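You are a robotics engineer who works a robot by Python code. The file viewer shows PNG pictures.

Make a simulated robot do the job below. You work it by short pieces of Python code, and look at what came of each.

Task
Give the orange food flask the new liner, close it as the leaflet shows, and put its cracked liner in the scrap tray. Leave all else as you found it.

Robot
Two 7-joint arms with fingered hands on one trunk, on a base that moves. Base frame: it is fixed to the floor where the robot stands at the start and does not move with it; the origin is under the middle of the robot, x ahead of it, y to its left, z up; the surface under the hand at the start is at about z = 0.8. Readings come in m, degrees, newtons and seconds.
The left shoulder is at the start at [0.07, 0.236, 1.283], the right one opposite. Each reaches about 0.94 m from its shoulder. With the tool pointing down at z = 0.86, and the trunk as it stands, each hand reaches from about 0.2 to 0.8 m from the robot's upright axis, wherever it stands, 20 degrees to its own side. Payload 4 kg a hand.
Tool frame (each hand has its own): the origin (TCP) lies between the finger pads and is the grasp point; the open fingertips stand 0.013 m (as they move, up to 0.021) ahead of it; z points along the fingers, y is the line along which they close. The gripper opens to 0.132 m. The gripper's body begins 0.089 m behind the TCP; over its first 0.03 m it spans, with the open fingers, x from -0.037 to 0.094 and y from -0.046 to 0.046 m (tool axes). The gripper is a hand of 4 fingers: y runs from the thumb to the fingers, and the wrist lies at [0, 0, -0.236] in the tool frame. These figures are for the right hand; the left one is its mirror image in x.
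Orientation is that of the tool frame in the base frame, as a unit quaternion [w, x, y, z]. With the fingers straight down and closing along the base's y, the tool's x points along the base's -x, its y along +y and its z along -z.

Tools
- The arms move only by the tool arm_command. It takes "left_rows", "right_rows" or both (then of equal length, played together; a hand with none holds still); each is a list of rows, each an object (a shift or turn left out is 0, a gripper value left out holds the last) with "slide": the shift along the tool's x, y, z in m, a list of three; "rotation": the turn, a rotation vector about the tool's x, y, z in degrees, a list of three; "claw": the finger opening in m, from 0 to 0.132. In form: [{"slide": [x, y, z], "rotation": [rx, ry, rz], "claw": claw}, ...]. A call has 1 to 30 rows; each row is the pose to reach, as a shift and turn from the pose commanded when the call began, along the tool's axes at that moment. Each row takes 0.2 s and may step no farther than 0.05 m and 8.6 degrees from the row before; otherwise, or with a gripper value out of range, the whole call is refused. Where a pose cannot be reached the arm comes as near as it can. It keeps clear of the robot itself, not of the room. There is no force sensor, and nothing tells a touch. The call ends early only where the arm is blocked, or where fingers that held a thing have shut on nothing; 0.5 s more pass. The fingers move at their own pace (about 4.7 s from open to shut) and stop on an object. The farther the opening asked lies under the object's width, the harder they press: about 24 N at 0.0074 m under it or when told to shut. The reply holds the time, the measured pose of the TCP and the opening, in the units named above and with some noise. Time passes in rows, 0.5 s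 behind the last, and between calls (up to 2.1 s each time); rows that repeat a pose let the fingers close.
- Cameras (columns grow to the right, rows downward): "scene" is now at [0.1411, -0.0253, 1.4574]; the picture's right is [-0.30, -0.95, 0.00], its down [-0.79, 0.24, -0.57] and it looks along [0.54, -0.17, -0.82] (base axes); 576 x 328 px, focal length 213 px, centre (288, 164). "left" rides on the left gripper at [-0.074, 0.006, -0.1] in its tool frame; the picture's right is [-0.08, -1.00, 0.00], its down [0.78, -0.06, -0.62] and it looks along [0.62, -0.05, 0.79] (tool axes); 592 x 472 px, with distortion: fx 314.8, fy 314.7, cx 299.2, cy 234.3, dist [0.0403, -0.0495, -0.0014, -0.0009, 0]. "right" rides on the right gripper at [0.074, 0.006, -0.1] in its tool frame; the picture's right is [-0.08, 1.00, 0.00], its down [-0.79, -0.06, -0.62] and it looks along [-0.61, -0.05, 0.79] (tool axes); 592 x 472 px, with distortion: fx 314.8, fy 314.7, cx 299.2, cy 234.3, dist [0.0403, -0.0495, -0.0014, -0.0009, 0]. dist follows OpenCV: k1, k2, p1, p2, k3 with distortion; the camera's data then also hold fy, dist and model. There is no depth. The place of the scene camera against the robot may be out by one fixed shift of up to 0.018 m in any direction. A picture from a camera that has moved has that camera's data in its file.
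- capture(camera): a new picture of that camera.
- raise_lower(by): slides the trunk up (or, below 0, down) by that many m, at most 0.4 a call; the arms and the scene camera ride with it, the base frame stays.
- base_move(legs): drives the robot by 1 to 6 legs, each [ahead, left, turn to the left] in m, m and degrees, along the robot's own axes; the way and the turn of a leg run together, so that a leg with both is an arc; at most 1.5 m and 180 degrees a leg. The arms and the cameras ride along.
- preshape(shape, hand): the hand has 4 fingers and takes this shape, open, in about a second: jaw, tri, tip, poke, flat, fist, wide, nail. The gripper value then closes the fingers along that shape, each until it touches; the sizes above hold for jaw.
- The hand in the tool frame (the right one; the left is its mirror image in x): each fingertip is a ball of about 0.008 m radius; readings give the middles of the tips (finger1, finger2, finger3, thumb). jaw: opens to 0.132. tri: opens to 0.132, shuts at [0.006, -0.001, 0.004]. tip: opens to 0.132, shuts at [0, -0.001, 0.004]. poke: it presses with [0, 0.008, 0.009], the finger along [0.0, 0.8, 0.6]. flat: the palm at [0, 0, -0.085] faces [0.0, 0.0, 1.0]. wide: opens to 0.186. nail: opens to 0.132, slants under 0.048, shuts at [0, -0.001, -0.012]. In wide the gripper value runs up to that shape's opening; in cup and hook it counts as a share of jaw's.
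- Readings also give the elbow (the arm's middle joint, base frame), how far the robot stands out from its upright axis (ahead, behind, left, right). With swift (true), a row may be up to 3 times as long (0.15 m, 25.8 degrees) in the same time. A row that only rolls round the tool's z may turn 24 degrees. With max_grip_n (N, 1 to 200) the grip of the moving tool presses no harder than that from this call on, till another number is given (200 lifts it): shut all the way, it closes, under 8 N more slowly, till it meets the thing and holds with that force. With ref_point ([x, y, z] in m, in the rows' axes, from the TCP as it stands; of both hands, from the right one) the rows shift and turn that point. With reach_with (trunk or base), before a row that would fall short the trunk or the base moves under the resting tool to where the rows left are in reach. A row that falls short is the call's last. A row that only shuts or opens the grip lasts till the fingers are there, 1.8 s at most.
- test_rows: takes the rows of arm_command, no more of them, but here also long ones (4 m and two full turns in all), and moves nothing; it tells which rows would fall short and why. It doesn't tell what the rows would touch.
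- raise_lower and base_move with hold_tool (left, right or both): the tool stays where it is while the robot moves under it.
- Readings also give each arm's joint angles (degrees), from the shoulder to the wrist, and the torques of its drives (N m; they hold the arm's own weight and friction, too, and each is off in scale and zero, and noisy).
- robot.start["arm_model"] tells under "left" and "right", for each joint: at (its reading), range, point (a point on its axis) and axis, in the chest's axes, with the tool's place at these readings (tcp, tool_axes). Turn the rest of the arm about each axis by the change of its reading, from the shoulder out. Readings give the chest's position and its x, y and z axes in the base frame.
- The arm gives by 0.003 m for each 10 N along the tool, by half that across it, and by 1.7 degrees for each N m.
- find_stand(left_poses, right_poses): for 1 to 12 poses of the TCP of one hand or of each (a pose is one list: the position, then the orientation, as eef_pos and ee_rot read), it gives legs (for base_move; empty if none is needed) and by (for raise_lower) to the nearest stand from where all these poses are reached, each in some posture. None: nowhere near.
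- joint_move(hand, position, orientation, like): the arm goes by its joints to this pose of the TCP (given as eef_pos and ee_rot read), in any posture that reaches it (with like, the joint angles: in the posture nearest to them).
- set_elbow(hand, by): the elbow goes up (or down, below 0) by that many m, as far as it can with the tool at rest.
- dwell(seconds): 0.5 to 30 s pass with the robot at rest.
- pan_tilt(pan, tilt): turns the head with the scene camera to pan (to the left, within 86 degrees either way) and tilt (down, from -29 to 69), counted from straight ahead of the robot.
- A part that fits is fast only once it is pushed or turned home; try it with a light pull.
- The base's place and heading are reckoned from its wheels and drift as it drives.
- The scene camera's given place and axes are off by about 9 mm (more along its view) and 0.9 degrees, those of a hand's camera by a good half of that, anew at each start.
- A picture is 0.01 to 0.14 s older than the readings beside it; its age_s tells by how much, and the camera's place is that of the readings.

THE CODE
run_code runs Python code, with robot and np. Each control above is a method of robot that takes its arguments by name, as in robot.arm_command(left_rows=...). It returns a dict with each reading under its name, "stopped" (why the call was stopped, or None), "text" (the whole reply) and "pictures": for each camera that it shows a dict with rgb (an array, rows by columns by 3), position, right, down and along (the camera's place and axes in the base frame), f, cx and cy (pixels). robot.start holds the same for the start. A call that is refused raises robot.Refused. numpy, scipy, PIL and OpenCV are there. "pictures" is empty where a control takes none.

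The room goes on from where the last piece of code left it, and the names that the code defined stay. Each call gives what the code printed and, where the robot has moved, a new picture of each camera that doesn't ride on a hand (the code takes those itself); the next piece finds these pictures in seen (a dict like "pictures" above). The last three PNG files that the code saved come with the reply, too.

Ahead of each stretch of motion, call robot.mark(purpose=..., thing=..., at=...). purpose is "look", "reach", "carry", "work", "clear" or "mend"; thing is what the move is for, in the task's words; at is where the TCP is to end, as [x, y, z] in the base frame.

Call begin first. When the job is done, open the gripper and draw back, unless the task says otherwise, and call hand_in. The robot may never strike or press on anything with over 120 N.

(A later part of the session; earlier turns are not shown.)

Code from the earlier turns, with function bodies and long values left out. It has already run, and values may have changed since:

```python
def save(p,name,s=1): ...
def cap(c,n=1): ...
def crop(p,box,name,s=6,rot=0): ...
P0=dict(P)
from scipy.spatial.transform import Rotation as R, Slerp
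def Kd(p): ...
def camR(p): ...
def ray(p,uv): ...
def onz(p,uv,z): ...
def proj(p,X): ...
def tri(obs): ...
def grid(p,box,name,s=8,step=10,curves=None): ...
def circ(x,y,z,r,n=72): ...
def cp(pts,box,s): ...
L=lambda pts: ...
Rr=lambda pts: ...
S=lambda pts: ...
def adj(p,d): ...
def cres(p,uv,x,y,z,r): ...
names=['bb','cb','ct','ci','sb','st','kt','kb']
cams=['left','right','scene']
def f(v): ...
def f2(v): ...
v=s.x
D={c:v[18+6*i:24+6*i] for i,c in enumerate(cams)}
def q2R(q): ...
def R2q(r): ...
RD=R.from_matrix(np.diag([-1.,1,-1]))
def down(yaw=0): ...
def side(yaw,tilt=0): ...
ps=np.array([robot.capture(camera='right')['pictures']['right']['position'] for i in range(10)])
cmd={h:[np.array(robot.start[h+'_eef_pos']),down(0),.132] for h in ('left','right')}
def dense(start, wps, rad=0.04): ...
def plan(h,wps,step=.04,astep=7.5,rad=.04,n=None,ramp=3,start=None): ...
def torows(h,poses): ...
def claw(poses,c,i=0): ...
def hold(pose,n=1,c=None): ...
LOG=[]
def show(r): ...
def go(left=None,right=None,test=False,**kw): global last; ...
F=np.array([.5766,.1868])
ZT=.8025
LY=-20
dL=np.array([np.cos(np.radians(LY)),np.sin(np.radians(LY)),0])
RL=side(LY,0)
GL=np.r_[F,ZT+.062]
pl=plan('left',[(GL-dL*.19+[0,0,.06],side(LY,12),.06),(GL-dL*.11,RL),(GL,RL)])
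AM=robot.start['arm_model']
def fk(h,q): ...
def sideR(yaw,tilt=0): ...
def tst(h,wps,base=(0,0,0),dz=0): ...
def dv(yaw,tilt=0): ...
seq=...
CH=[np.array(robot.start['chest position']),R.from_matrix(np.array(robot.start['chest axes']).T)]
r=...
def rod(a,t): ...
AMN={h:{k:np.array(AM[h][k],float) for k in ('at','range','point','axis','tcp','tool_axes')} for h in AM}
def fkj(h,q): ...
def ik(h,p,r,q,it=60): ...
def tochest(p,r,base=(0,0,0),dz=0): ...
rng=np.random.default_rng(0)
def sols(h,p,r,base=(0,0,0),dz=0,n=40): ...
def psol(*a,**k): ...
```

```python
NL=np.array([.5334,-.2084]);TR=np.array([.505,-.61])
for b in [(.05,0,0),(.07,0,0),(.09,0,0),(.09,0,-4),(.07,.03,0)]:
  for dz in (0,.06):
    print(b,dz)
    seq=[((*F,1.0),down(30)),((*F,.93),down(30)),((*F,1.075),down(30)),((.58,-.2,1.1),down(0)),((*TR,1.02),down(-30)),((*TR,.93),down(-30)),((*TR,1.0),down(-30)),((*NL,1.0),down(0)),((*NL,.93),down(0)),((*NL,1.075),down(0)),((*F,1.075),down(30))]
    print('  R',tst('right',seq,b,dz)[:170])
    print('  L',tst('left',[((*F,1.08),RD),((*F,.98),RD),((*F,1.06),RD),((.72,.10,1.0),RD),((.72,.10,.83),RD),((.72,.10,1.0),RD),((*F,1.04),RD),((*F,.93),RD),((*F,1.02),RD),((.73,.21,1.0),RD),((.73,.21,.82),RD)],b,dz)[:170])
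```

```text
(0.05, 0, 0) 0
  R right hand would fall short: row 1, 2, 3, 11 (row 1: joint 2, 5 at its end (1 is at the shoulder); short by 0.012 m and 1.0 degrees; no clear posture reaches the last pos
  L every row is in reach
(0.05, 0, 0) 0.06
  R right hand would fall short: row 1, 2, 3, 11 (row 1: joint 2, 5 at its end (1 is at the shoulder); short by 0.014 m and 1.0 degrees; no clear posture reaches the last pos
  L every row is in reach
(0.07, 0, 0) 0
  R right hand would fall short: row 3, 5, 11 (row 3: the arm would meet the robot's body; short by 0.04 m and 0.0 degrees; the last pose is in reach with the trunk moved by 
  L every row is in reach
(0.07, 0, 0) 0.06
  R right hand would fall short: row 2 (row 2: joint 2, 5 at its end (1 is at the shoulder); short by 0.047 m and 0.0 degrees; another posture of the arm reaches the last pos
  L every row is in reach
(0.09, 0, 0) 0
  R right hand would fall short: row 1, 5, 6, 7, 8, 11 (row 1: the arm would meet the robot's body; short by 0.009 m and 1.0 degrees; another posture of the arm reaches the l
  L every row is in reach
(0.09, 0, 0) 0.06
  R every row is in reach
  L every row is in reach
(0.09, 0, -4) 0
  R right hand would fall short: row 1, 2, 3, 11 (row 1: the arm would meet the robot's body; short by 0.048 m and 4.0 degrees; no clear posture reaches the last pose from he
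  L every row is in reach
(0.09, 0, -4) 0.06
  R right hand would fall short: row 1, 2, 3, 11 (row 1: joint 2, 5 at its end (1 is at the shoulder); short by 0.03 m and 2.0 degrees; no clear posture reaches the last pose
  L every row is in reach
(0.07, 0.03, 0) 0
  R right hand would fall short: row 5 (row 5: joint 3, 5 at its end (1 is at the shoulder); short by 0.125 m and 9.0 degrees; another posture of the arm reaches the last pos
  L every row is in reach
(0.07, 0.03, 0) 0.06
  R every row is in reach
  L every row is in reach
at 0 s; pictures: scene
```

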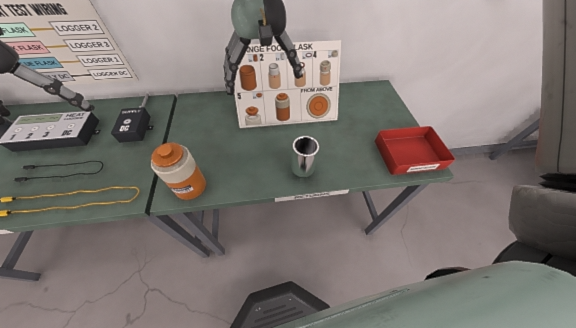

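```python
def moved(pose,b,dz):
    Rb=R.from_euler('z',b[2],degrees=True);return [Rb.apply(pose[0])+[b[0],b[1],dz],Rb*pose[1],None]
for b in [(.07,.03,0),(.08,.03,0),(.07,.045,0)]:
  for dz in (.07,.1):
    print(b,dz)
    st=moved(cmd['right'],b,dz)
    for yaw in (55,68):
        RS=sideR(yaw,5);pre=GL-dv(yaw,5)*.12
        p1=plan('right',[(pre,RS)],start=st,step=.1,astep=25,ramp=0)
        print('  in',yaw,tst('right',p1+[(GL,RS)],b,dz)[:170])
        seq=[(pre,RS),((.52,.06,1.0),down(40)),((*F,1.0),down(40)),((*F,.93),down(40)),((*F,1.075),down(40)),((.58,-.2,1.1),down(0)),((*TR,1.02),down(-30)),((*TR,.93),down(-30))]
        print('  all',tst('right',p1+[(GL,RS)]+seq,b,dz)[:170],len(p1))
```

```text
(0.07, 0.03, 0) 0.07
  in 55 every row is in reach
  all every row is in reach 6
  in 68 every row is in reach
  all every row is in reach 6
(0.07, 0.03, 0) 0.1
  in 55 every row is in reach
  all every row is in reach 6
  in 68 every row is in reach
  all every row is in reach 6
(0.08, 0.03, 0) 0.07
  in 55 every row is in reach
  all every row is in reach 6
  in 68 every row is in reach
  all every row is in reach 6
(0.08, 0.03, 0) 0.1
  in 55 every row is in reach
  all every row is in reach 6
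  in 68 every row is in reach
  all every row is in reach 6
(0.07, 0.045, 0) 0.07
  in 55 every row is in reach
  all every row is in reach 6
  in 68 every row is in reach
  all every row is in reach 6
(0.07, 0.045, 0) 0.1
  in 55 every row is in reach
  all every row is in reach 6
  in 68 every row is in reach
  all every row is in reach 6
at 0 s; pictures: scene
```

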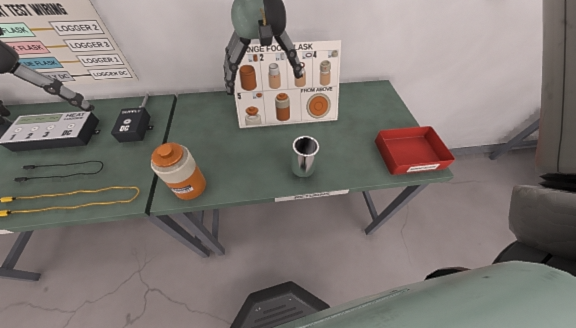

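```python
def sync(r):
    for h in ('left','right'):
        cmd[h]=[np.array(r[h+'_eef_pos']),q2R(r[h+'_ee_rot']),cmd[h][2]]
robot.mark(purpose='reach',thing='orange food flask',at=[float(x) for x in GL])
r=robot.base_move(legs=[[.075,.035,0]]);sync(r);show(r);print(r['robot x, y, heading'])
P1={c:cap(c,4) for c in cams};r1=r
r=robot.raise_lower(by=.08);sync(r);show(r);print(r['robot x, y, heading']);r2=r
P2={c:cap(c,4) for c in cams}
save(P1['right'],'a.png',2);save(P2['right'],'b.png',2);save(P2['left'],'c.png',2)
```

```text
t 1.7 stopped None chest [0.0814, 0.0349, 1.2836]
left [0.6561, 0.3747, 1.1593] err mm [0. 0. 0.] deg [0. 0. 0.] open 0.1317
   q [133.5, 36.8, -130.9, 82.0, -83.8, 34.6, -145.3] tq [20.08, -5.79, 6.74, -4.08, -0.2, -0.15, 0.19]
   tips [[-0.0241, 0.0735, 0.0046], [0.0002, 0.0736, 0.0049], [0.0234, 0.0739, 0.0046], [0.0003, -0.0754, 0.0038]]
right [0.6258, -0.0618, 1.186] err mm [0. 0. 0.] deg [0. 0. 0.] open 0.1318
   q [129.6, 16.8, -112.5, 86.3, -83.8, 37.9, 64.0] tq [20.14, 2.23, 8.12, -3.89, -0.04, 0.01, 0.07]
   tips [[0.0234, 0.0738, 0.0053], [0.0003, 0.074, 0.0052], [-0.0227, 0.075, 0.0052], [0.0, -0.0755, 0.0039]]
[0.0734, 0.0352, 0.3]
t 3.3 stopped None chest [0.0789, 0.0357, 1.3623]
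left [0.6555, 0.3732, 1.2379] err mm [0. 0. 0.] deg [0. 0. 0.] open 0.1317
   q [133.2, 36.7, -130.9, 81.9, -83.7, 34.5, -145.3] tq [20.16, -6.29, 6.45, -4.22, -0.18, -0.04, 0.16]
   tips [[-0.0241, 0.0735, 0.0046], [0.0002, 0.0736, 0.0049], [0.0234, 0.0739, 0.0046], [0.0003, -0.0754, 0.0038]]
right [0.6271, -0.0628, 1.265] err mm [0. 0. 0.] deg [0. 0. 0.] open 0.1318
   q [129.5, 16.8, -112.6, 86.3, -83.6, 37.9, 63.9] tq [19.7, 0.95, 7.83, -3.67, -0.01, 0.15, 0.11]
   tips [[0.0234, 0.0738, 0.0053], [0.0003, 0.074, 0.0052], [-0.0227, 0.075, 0.0052], [0.0, -0.0755, 0.0039]]
[0.073, 0.035, 0.3]
at 3 s; pictures: scene, a.png, b.png, c.png
```

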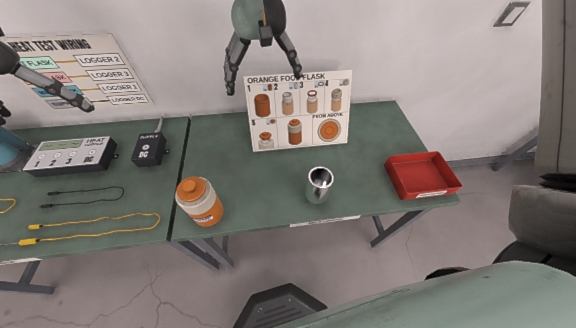

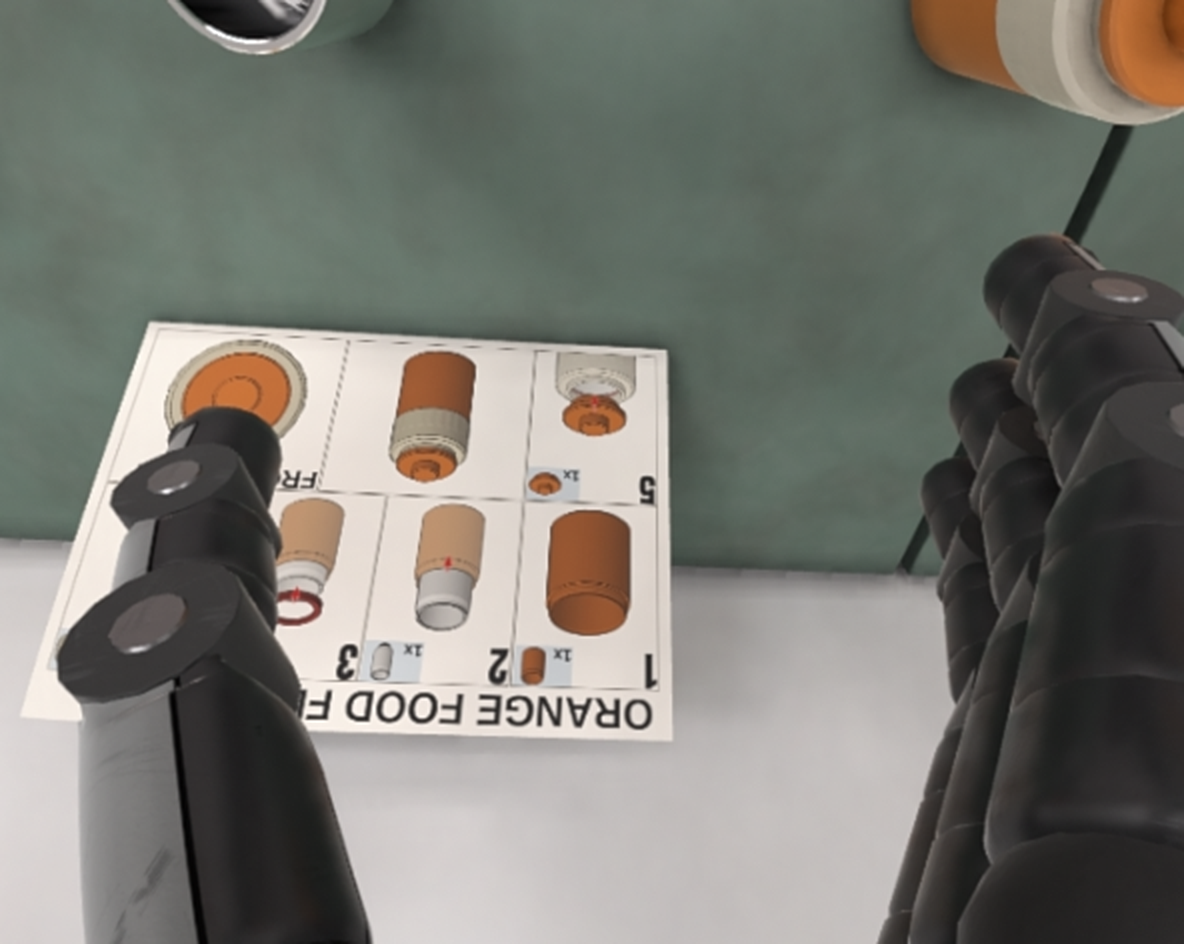

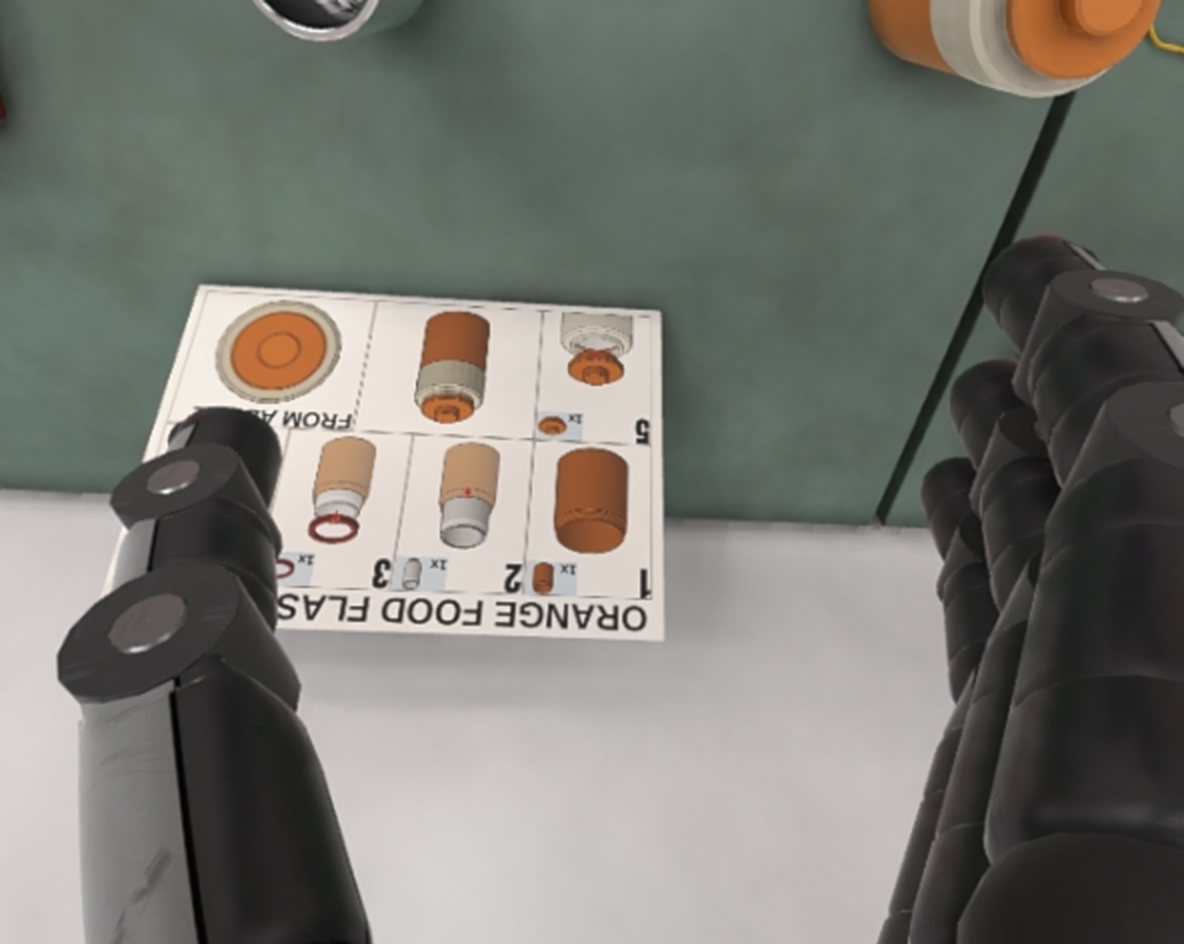

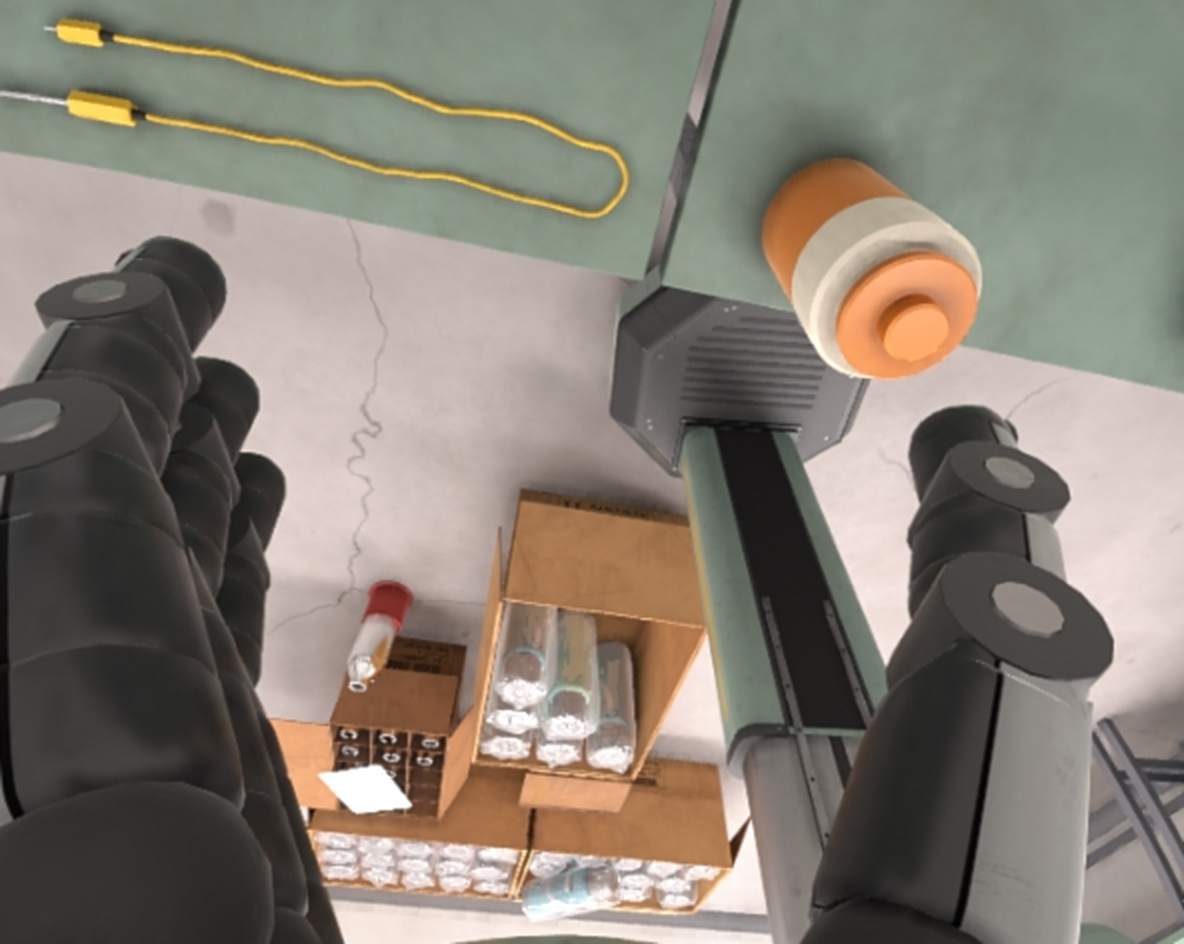

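```python
crop(P1['scene'],(235,55,365,165),'a.png',10)
S4,e=tri([(adj(P0['scene'],D['scene']),(324.8,68)),(adj(P2['scene'],D['scene']),(336.5,97))]);print(S4,e)
print(tri([(adj(P0['right'],D['right']),(256.5,313)),(adj(P2['right'],D['right']),(233.5,245.5)),(adj(P0['scene'],D['scene']),(274,76.3))]))
S4=np.array([.81,-.40,1.0])
RS=sideR(60,5);dR=dv(60,5);pre=GL-dR*.125
p1=plan('right',[(pre,RS)],astep=8,ramp=2)
CAM={'right':(np.array([.074,.006,-.1]),None),'left':(np.array([-.074,.006,-.1]),None)}
for h in CAM:
    Rt=q2R(robot.start[h+'_ee_rot']);CAM[h]=(CAM[h][0],Rt.inv().as_matrix()@camR(P0[h]))
    print(h,Rt.inv().apply(P0[h]['position']-robot.start[h+'_eef_pos']),q2R(r1[h+'_ee_rot']).inv().apply(P1[h]['position']-r1[h+'_eef_pos']),q2R(r2[h+'_ee_rot']).inv().apply(P2[h]['position']-r2[h+'_eef_pos']))
def vcam(h,pose):
    p=dict(P0[h]);p['position']=pose[0]+pose[1].apply(CAM[h][0]);p['right'],p['down'],p['along']=(pose[1].as_matrix()@CAM[h][1]).T;return p
for i,p in enumerate(p1):
    tips=p[0]+p[1].apply([[.023,.085,0],[-.023,.085,0],[0,-.085,0],[.094,0,-.1],[0,0,-.236]])
    print(i,p[0].round(3),proj(vcam('right',p),[S4,[*TR,.83],[*NL,.94]]).round().tolist(),np.linalg.norm(tips[:,:2]-NL,axis=1).min().round(2),np.linalg.norm(tips[:,:2]-F,axis=1).min().round(2),tips[:,2].min().round(3))
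prof={n:(v[2+i],v[10+i]) for i,n in enumerate(names)}
grid(adj(P2['left'],D['left']),(370,70,500,200),'b.png',8,curves=[circ(*F,*prof[n]) for n in names])
```

```text
[ 0.81517484 -0.37545677  1.01295951] [array([-0.4,  0.2]), array([ 0.3, -0.2])]
(array([ 0.88308742, -0.19382593,  0.96787331]), [array([-0.9, -1.2]), array([-0.9,  0.5]), array([-0.8, -0.2])])
right [ 0.0737  0.0067 -0.1016] [ 0.07318472  0.00664812 -0.09896716] [ 0.07438792  0.00644772 -0.10036436]
left [-0.07308705  0.00654619 -0.1007    ] [-0.07330104  0.00490104 -0.0995568 ] [-0.07341164  0.00635208 -0.10050748]
0 [ 0.625 -0.06   1.258] [[73.0, 250.0], [-54.0, 47.0], [142.0, -6.0]] 0.11 0.16 1.256
1 [ 0.621 -0.055  1.243] [[67.0, 286.0], [-73.0, 90.0], [118.0, 25.0]] 0.11 0.16 1.237
2 [ 0.615 -0.047  1.222] [[61.0, 345.0], [-91.0, 157.0], [87.0, 74.0]] 0.1 0.15 1.209
3 [ 0.608 -0.039  1.2  ] [[61.0, 408.0], [-93.0, 225.0], [62.0, 126.0]] 0.1 0.14 1.181
4 [ 0.602 -0.031  1.178] [[70.0, 476.0], [-69.0, 288.0], [41.0, 180.0]] 0.11 0.14 1.154
5 [ 0.596 -0.023  1.157] [[91.0, 544.0], [8.0, 327.0], [24.0, 238.0]] 0.12 0.14 1.128
6 [ 0.59  -0.016  1.135] [[133.0, 592.0], [204.0, 281.0], [12.0, 301.0]] 0.11 0.14 1.103
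7 [ 0.583 -0.008  1.113] [[208.0, 543.0], [721.0, -76.0], [6.0, 370.0]] 0.1 0.14 1.079
8 [0.577 0.    1.092] [[324.0, 40.0], [2299.0, -1736.0], [10.0, 445.0]] 0.08 0.14 1.056
9 [0.571 0.008 1.07 ] [[279.0, -2974.0], [8621.0, -10716.0], [31.0, 518.0]] 0.07 0.14 1.034
10 [0.564 0.016 1.049] [[-3771.0, -27042.0], [51451.0, -91304.0], [94.0, 545.0]] 0.05 0.14 1.013
11 [0.558 0.024 1.027] [[-150537.0, -501076.0], [1109397.0, -2849908.0], [290.0, 251.0]] 0.04 0.14 0.993
12 [0.552 0.032 1.005] [[-183837614.0, -390520662.0], [123574229868088.0, -520467654956635.0], [1047.0, -2852.0]] 0.03 0.14 0.973
13 [0.546 0.04  0.984] [[18628918.0, 27662804.0], [-313104.0, 3322747.0], [4694.0, -64743.0]] 0.04 0.14 0.955
14 [0.539 0.047 0.962] [[231049.0, 247169.0], [4514.0, 88302.0], [-6759654.0, -61184065.0]] 0.06 0.15 0.938
15 [0.533 0.055 0.94 ] [[28933.0, 22158.0], [2091.0, 9333.0], [553432.0, 1794047.0]] 0.08 0.15 0.921
16 [0.527 0.063 0.919] [[7675.0, 4079.0], [745.0, 1465.0], [7628.0, 13492.0]] 0.1 0.15 0.905
17 [0.521 0.071 0.897] [[2989.0, 1069.0], [268.0, 178.0], [664.0, 639.0]] 0.13 0.15 0.881
18 [0.516 0.076 0.883] [[1852.0, 514.0], [124.0, -8.0], [117.0, 88.0]] 0.15 0.15 0.862
19 [0.514 0.079 0.875] [[1518.0, 377.0], [78.0, -37.0], [17.0, 47.0]] 0.16 0.15 0.852
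at 3 s; pictures: a.png, b.png
```

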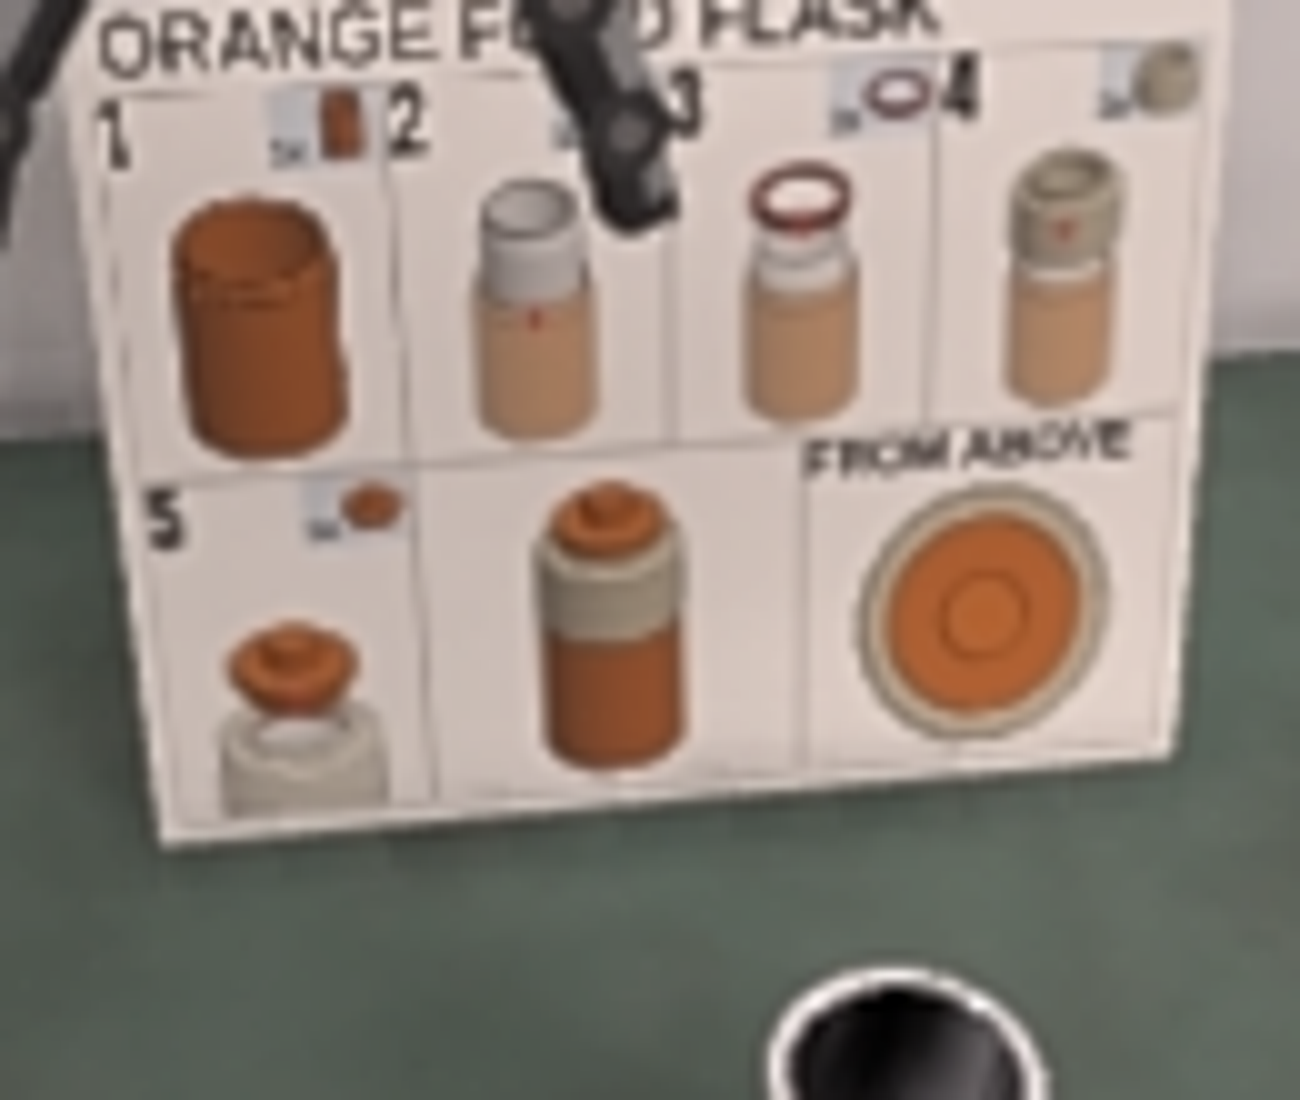

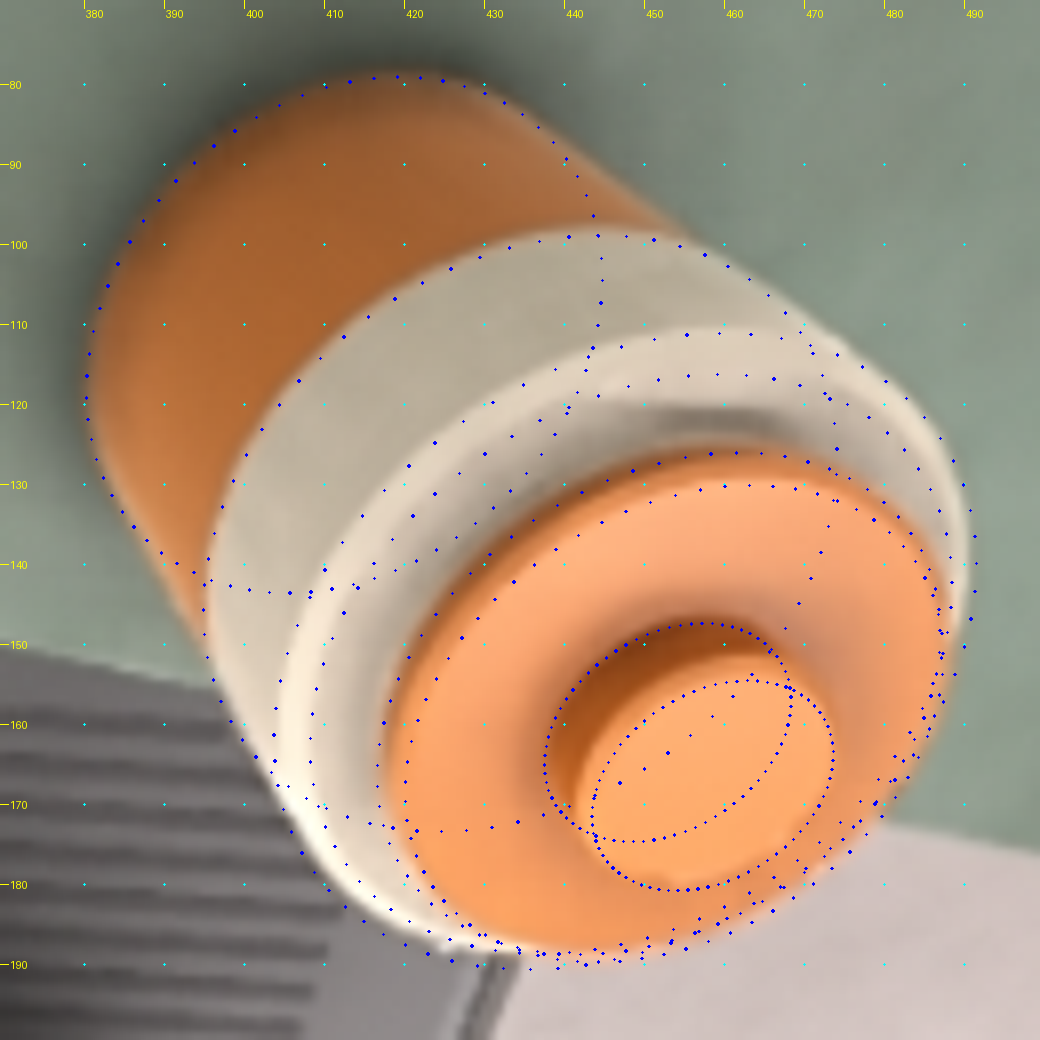

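```python
RS=sideR(50,5);dR=dv(50,5);pre=GL-dR*.115
Ra=down(-45);Rm=Slerp([0,1],R.concatenate([Ra,RS]))(.55)
pm=np.array([.44,-.085,1.17])+Rm.apply([0,0,.236]);print(pm)
pa=plan('right',[((.60,-.055,1.18),Ra)],astep=8,ramp=1)
pb=plan('right',[(pm,Rm,.1),(pre,RS)],astep=8,ramp=2,start=pa[-1])
for i,p in enumerate(pa+pb):
    tips=p[0]+p[1].apply([[.023,.085,0],[-.023,.085,0],[0,-.085,0],[.094,0,-.1],[0,0,-.236]])
    print(i,p[0].round(3),tips[-1].round(2),np.linalg.norm(tips[:,:2]-NL,axis=1).min().round(2),np.linalg.norm(tips[:,:2]-F,axis=1).min().round(2),tips[:,2].min().round(3))
print(len(pa),proj(vcam('right',pa[-1]),[[.815,-.375,1.013],[*TR,.83],[*NL,.94]]).round())
go(right=pa+pb+[[GL,RS,None]],test=True)
pl=plan('left',[((F[0]+.01,F[1]+.02,1.13),RD,.06),((*F,1.06),RD)],step=.03)
go(left=pl,test=True);
```

```text
[0.49373603 0.08642426 1.01695699]
0 [ 0.625 -0.062  1.258] [ 0.63 -0.06  1.49] 0.11 0.17 1.258
1 [ 0.62  -0.061  1.244] [ 0.62 -0.06  1.48] 0.1 0.16 1.244
2 [ 0.616 -0.06   1.23 ] [ 0.62 -0.06  1.47] 0.09 0.16 1.229
3 [ 0.611 -0.058  1.215] [ 0.61 -0.06  1.45] 0.08 0.17 1.215
4 [ 0.607 -0.057  1.201] [ 0.61 -0.06  1.44] 0.08 0.17 1.201
5 [ 0.602 -0.056  1.187] [ 0.6  -0.06  1.42] 0.09 0.18 1.187
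6 [ 0.6   -0.055  1.18 ] [ 0.6  -0.06  1.42] 0.09 0.18 1.18
7 [ 0.596 -0.049  1.173] [ 0.6  -0.06  1.41] 0.1 0.17 1.171
8 [ 0.587 -0.038  1.16 ] [ 0.59 -0.06  1.39] 0.12 0.16 1.154
9 [ 0.574 -0.021  1.14 ] [ 0.57 -0.07  1.37] 0.14 0.15 1.129
10 [ 0.561 -0.004  1.121] [ 0.56 -0.08  1.34] 0.13 0.14 1.105
11 [0.548 0.014 1.101] [ 0.54 -0.08  1.32] 0.13 0.13 1.082
12 [0.536 0.031 1.081] [ 0.52 -0.09  1.28] 0.12 0.12 1.059
13 [0.524 0.046 1.062] [ 0.5  -0.09  1.25] 0.12 0.11 1.038
14 [0.515 0.059 1.043] [ 0.48 -0.1   1.22] 0.13 0.1 1.018
15 [0.508 0.069 1.024] [ 0.46 -0.1   1.18] 0.13 0.1 0.999
16 [0.503 0.079 1.003] [ 0.44 -0.1   1.14] 0.14 0.1 0.978
17 [0.499 0.086 0.981] [ 0.42 -0.1   1.1 ] 0.15 0.11 0.958
18 [0.498 0.091 0.959] [ 0.41 -0.1   1.06] 0.17 0.11 0.94
19 [0.499 0.093 0.938] [ 0.39 -0.1   1.02] 0.18 0.12 0.922
20 [0.5   0.095 0.917] [ 0.38 -0.1   0.98] 0.19 0.13 0.906
21 [0.502 0.097 0.896] [ 0.36 -0.09  0.94] 0.21 0.13 0.879
22 [0.503 0.098 0.882] [ 0.36 -0.08  0.91] 0.22 0.14 0.861
23 [0.503 0.099 0.875] [ 0.35 -0.08  0.9 ] 0.22 0.14 0.852
7 [[270. 360.]
 [ 78. 267.]
 [166. 152.]]
25 every row is in reach
right fingertips at the last pose, as now bent (base frame): [[0.636, 0.144, 0.889], [0.635, 0.143, 0.866], [0.633, 0.141, 0.843], [0.52, 0.238, 0.866]]
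13 every row is in reach
left fingertips at the last pose, as now bent (base frame): [[0.598, 0.26, 1.057], [0.575, 0.26, 1.057], [0.552, 0.26, 1.057], [0.575, 0.11, 1.058]]
at 3 s; pictures: scene
```

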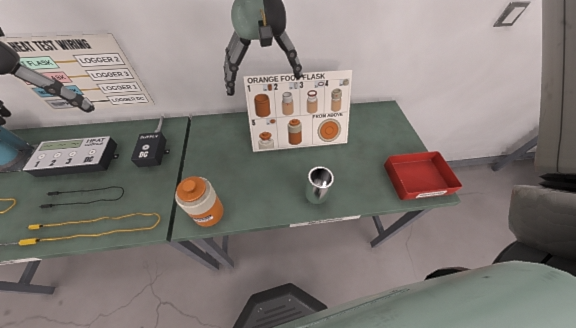

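```python
robot.mark(purpose='reach',thing='orange food flask',at=[float(x) for x in GL])
pl=claw(plan('left',[((.615,.26,1.16),RD)],n=7,ramp=1),.09)
r3=go(left=pl,right=pa)
P3={c:cap(c,4) for c in cams}
save(P3['right'],'a.png',2);save(P3['left'],'b.png',2);crop(P3['right'],(210,260,380,420),'c.png',7,180)
```

```text
7 rows; 
t 5.8 stopped None chest [0.079, 0.0336, 1.3623]
left [0.6138, 0.2583, 1.1607] err mm [-1.2 -1.7  0.7] deg [-0.1  0.1  0.1] open 0.0886
   q [127.1, 34.7, -124.5, 101.7, -72.5, 26.8, -118.0] tq [19.38, -3.44, 7.0, -3.5, -0.22, 0.01, 0.14]
   tips [[-0.0234, 0.0529, 0.0056], [0.0004, 0.0518, 0.0048], [0.023, 0.0518, 0.0058], [0.0, -0.0532, 0.0034]]
right [0.5985, -0.0556, 1.1825] err mm [-1.5 -0.6  2.5] deg [ 0.1 -0.   0.1] open 0.1318
   q [126.4, 19.5, -117.0, 100.3, -70.4, 30.8, 123.0] tq [19.08, 1.41, 8.4, -3.73, 0.09, 0.17, 0.02]
   tips [[0.0234, 0.0738, 0.0053], [0.0003, 0.074, 0.0052], [-0.0227, 0.075, 0.0052], [0.0, -0.0755, 0.0039]]
at 6 s; pictures: scene, a.png, b.png, c.png
```

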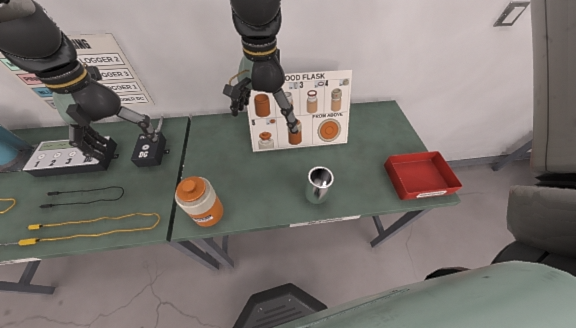

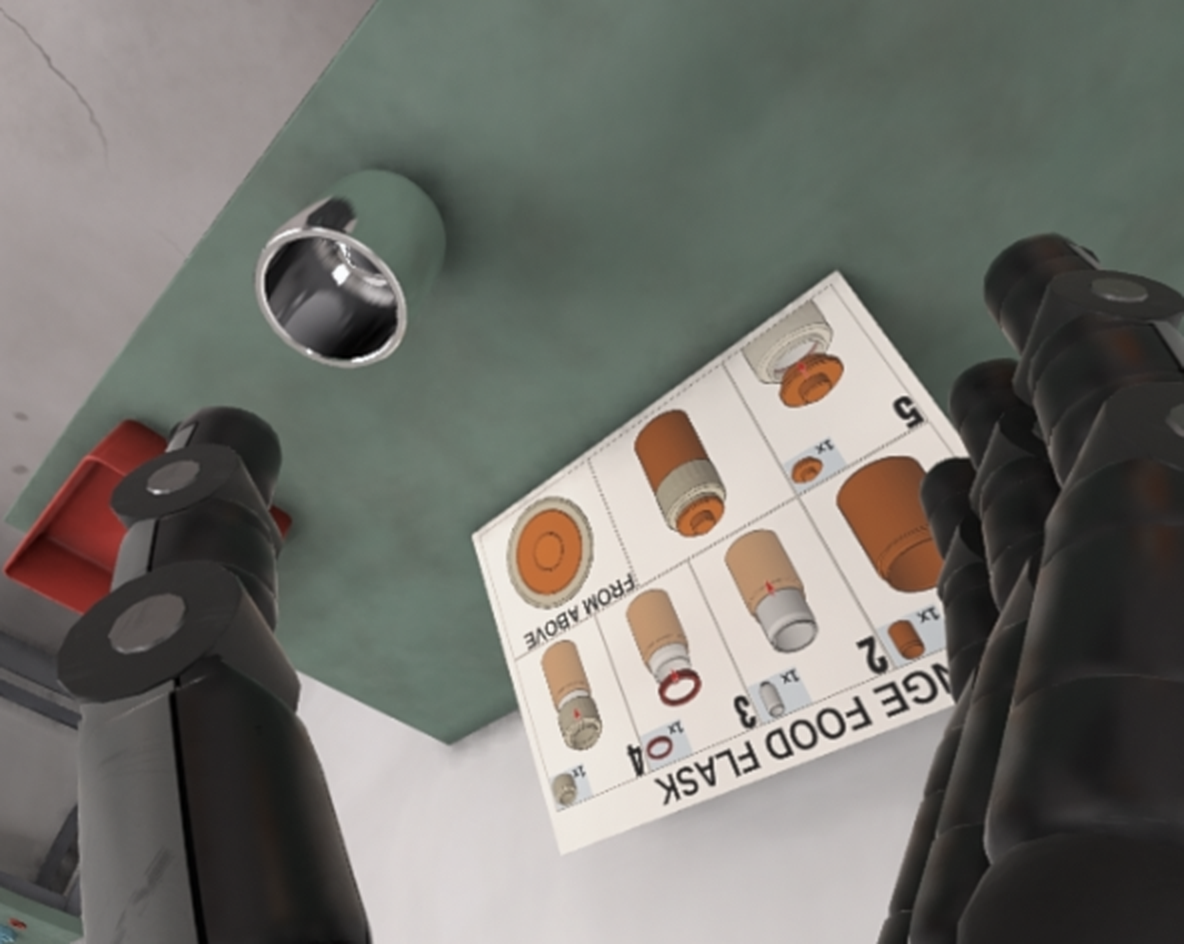

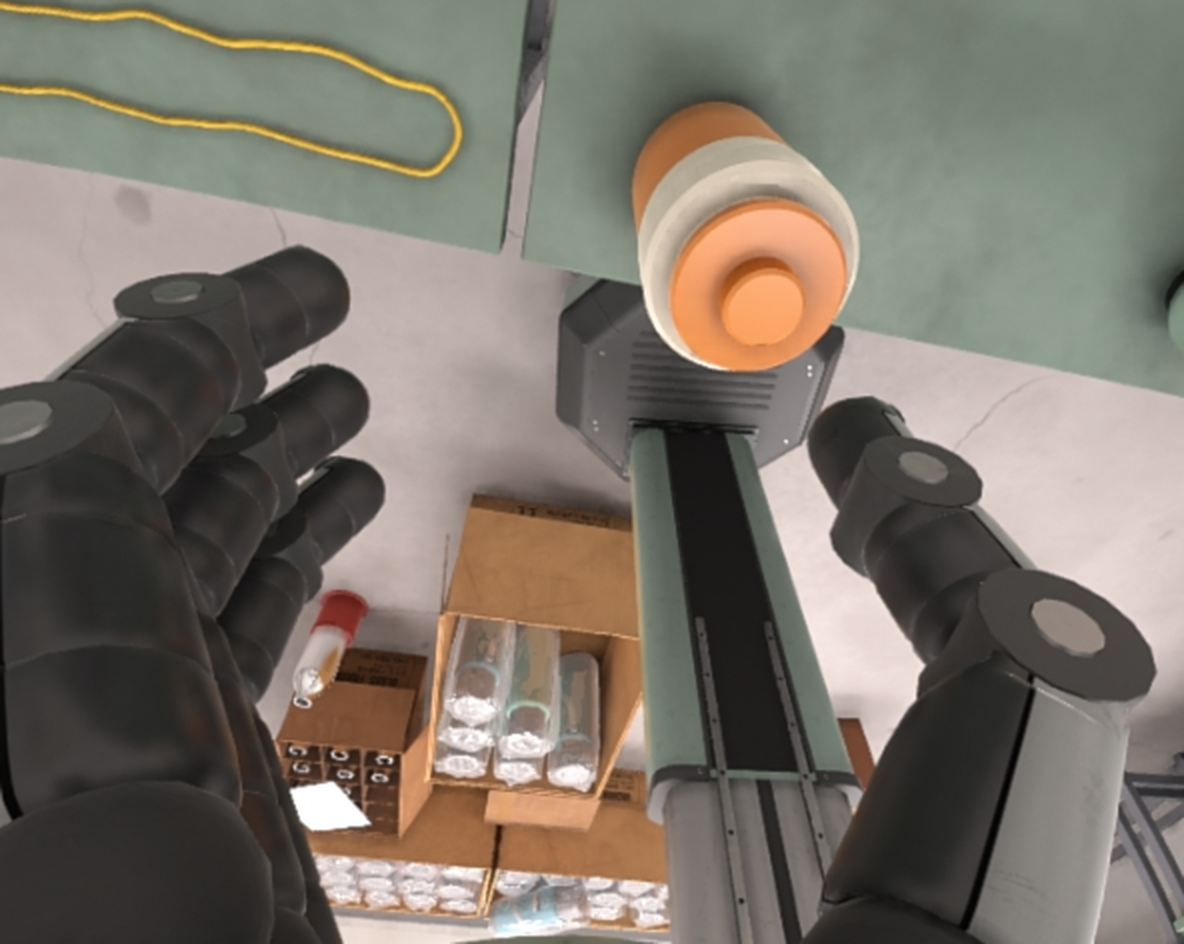

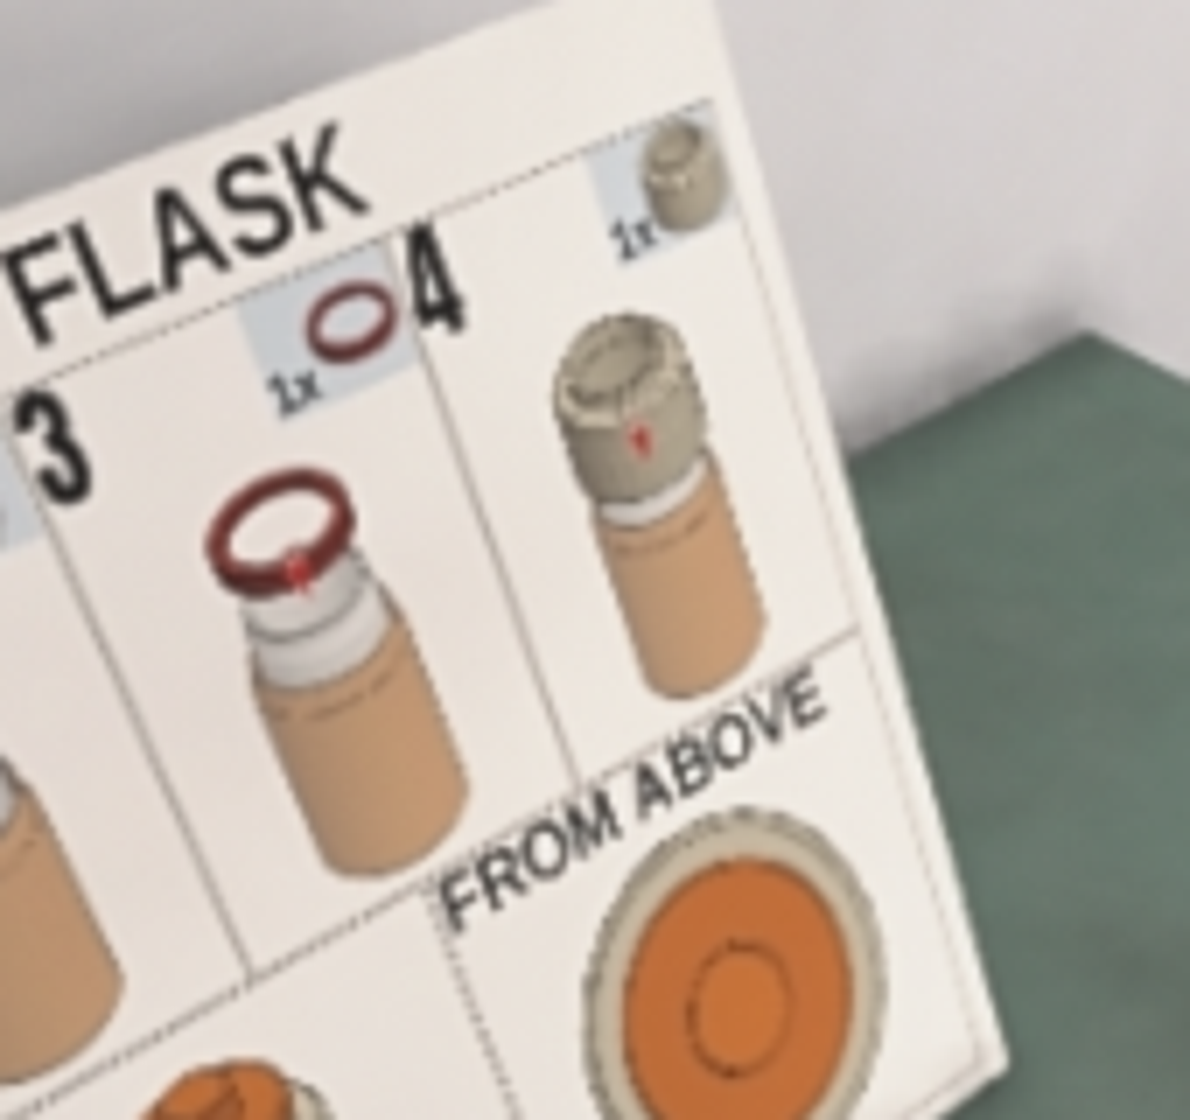

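```python
pb=plan('right',[(pm,Rm,.1),(pre,RS)],astep=8,ramp=2)
pl=claw(plan('left',[((F[0],F[1]+.005,1.09),RD,.04),((*F,1.045),RD)],n=len(pb),ramp=2),.06)
r4=go(left=pl,right=pb)
P4={c:cap(c,4) for c in cams}
for c,n in (('right','a.png'),('left','b.png')):
    grid(adj(P4[c],D[c]),(0,0,592,472),n,2.5,50,curves=[circ(*F,*prof[k]) for k in names])
```

```text
17 rows; 
t 10.2 stopped None chest [0.0789, 0.0338, 1.3629]
left [0.5765, 0.1876, 1.0474] err mm [-0.1  0.8  2.4] deg [-0.1  0.1  0.1] open 0.0594
   q [113.8, 28.7, -123.1, 108.7, -63.5, 13.1, -103.0] tq [19.7, -0.96, 7.49, -1.54, -0.13, -0.03, 0.16]
   tips [[-0.0226, 0.0372, 0.0058], [-0.0004, 0.0369, 0.0053], [0.0231, 0.0371, 0.0049], [0.0008, -0.039, 0.0028]]
right [0.5008, 0.0989, 0.8758] err mm [-2.2 -0.1  1.3] deg [ 0.2 -0.1 -0.1] open 0.1318
   q [31.7, 30.7, -111.1, 91.3, 51.3, 1.4, 131.4] tq [9.15, 1.89, 5.15, 5.06, 1.89, 0.9, 0.06]
   tips [[0.0234, 0.0738, 0.0053], [0.0003, 0.074, 0.0052], [-0.0227, 0.075, 0.0052], [0.0, -0.0755, 0.0039]]
at 10 s; pictures: scene, a.png, b.png
```

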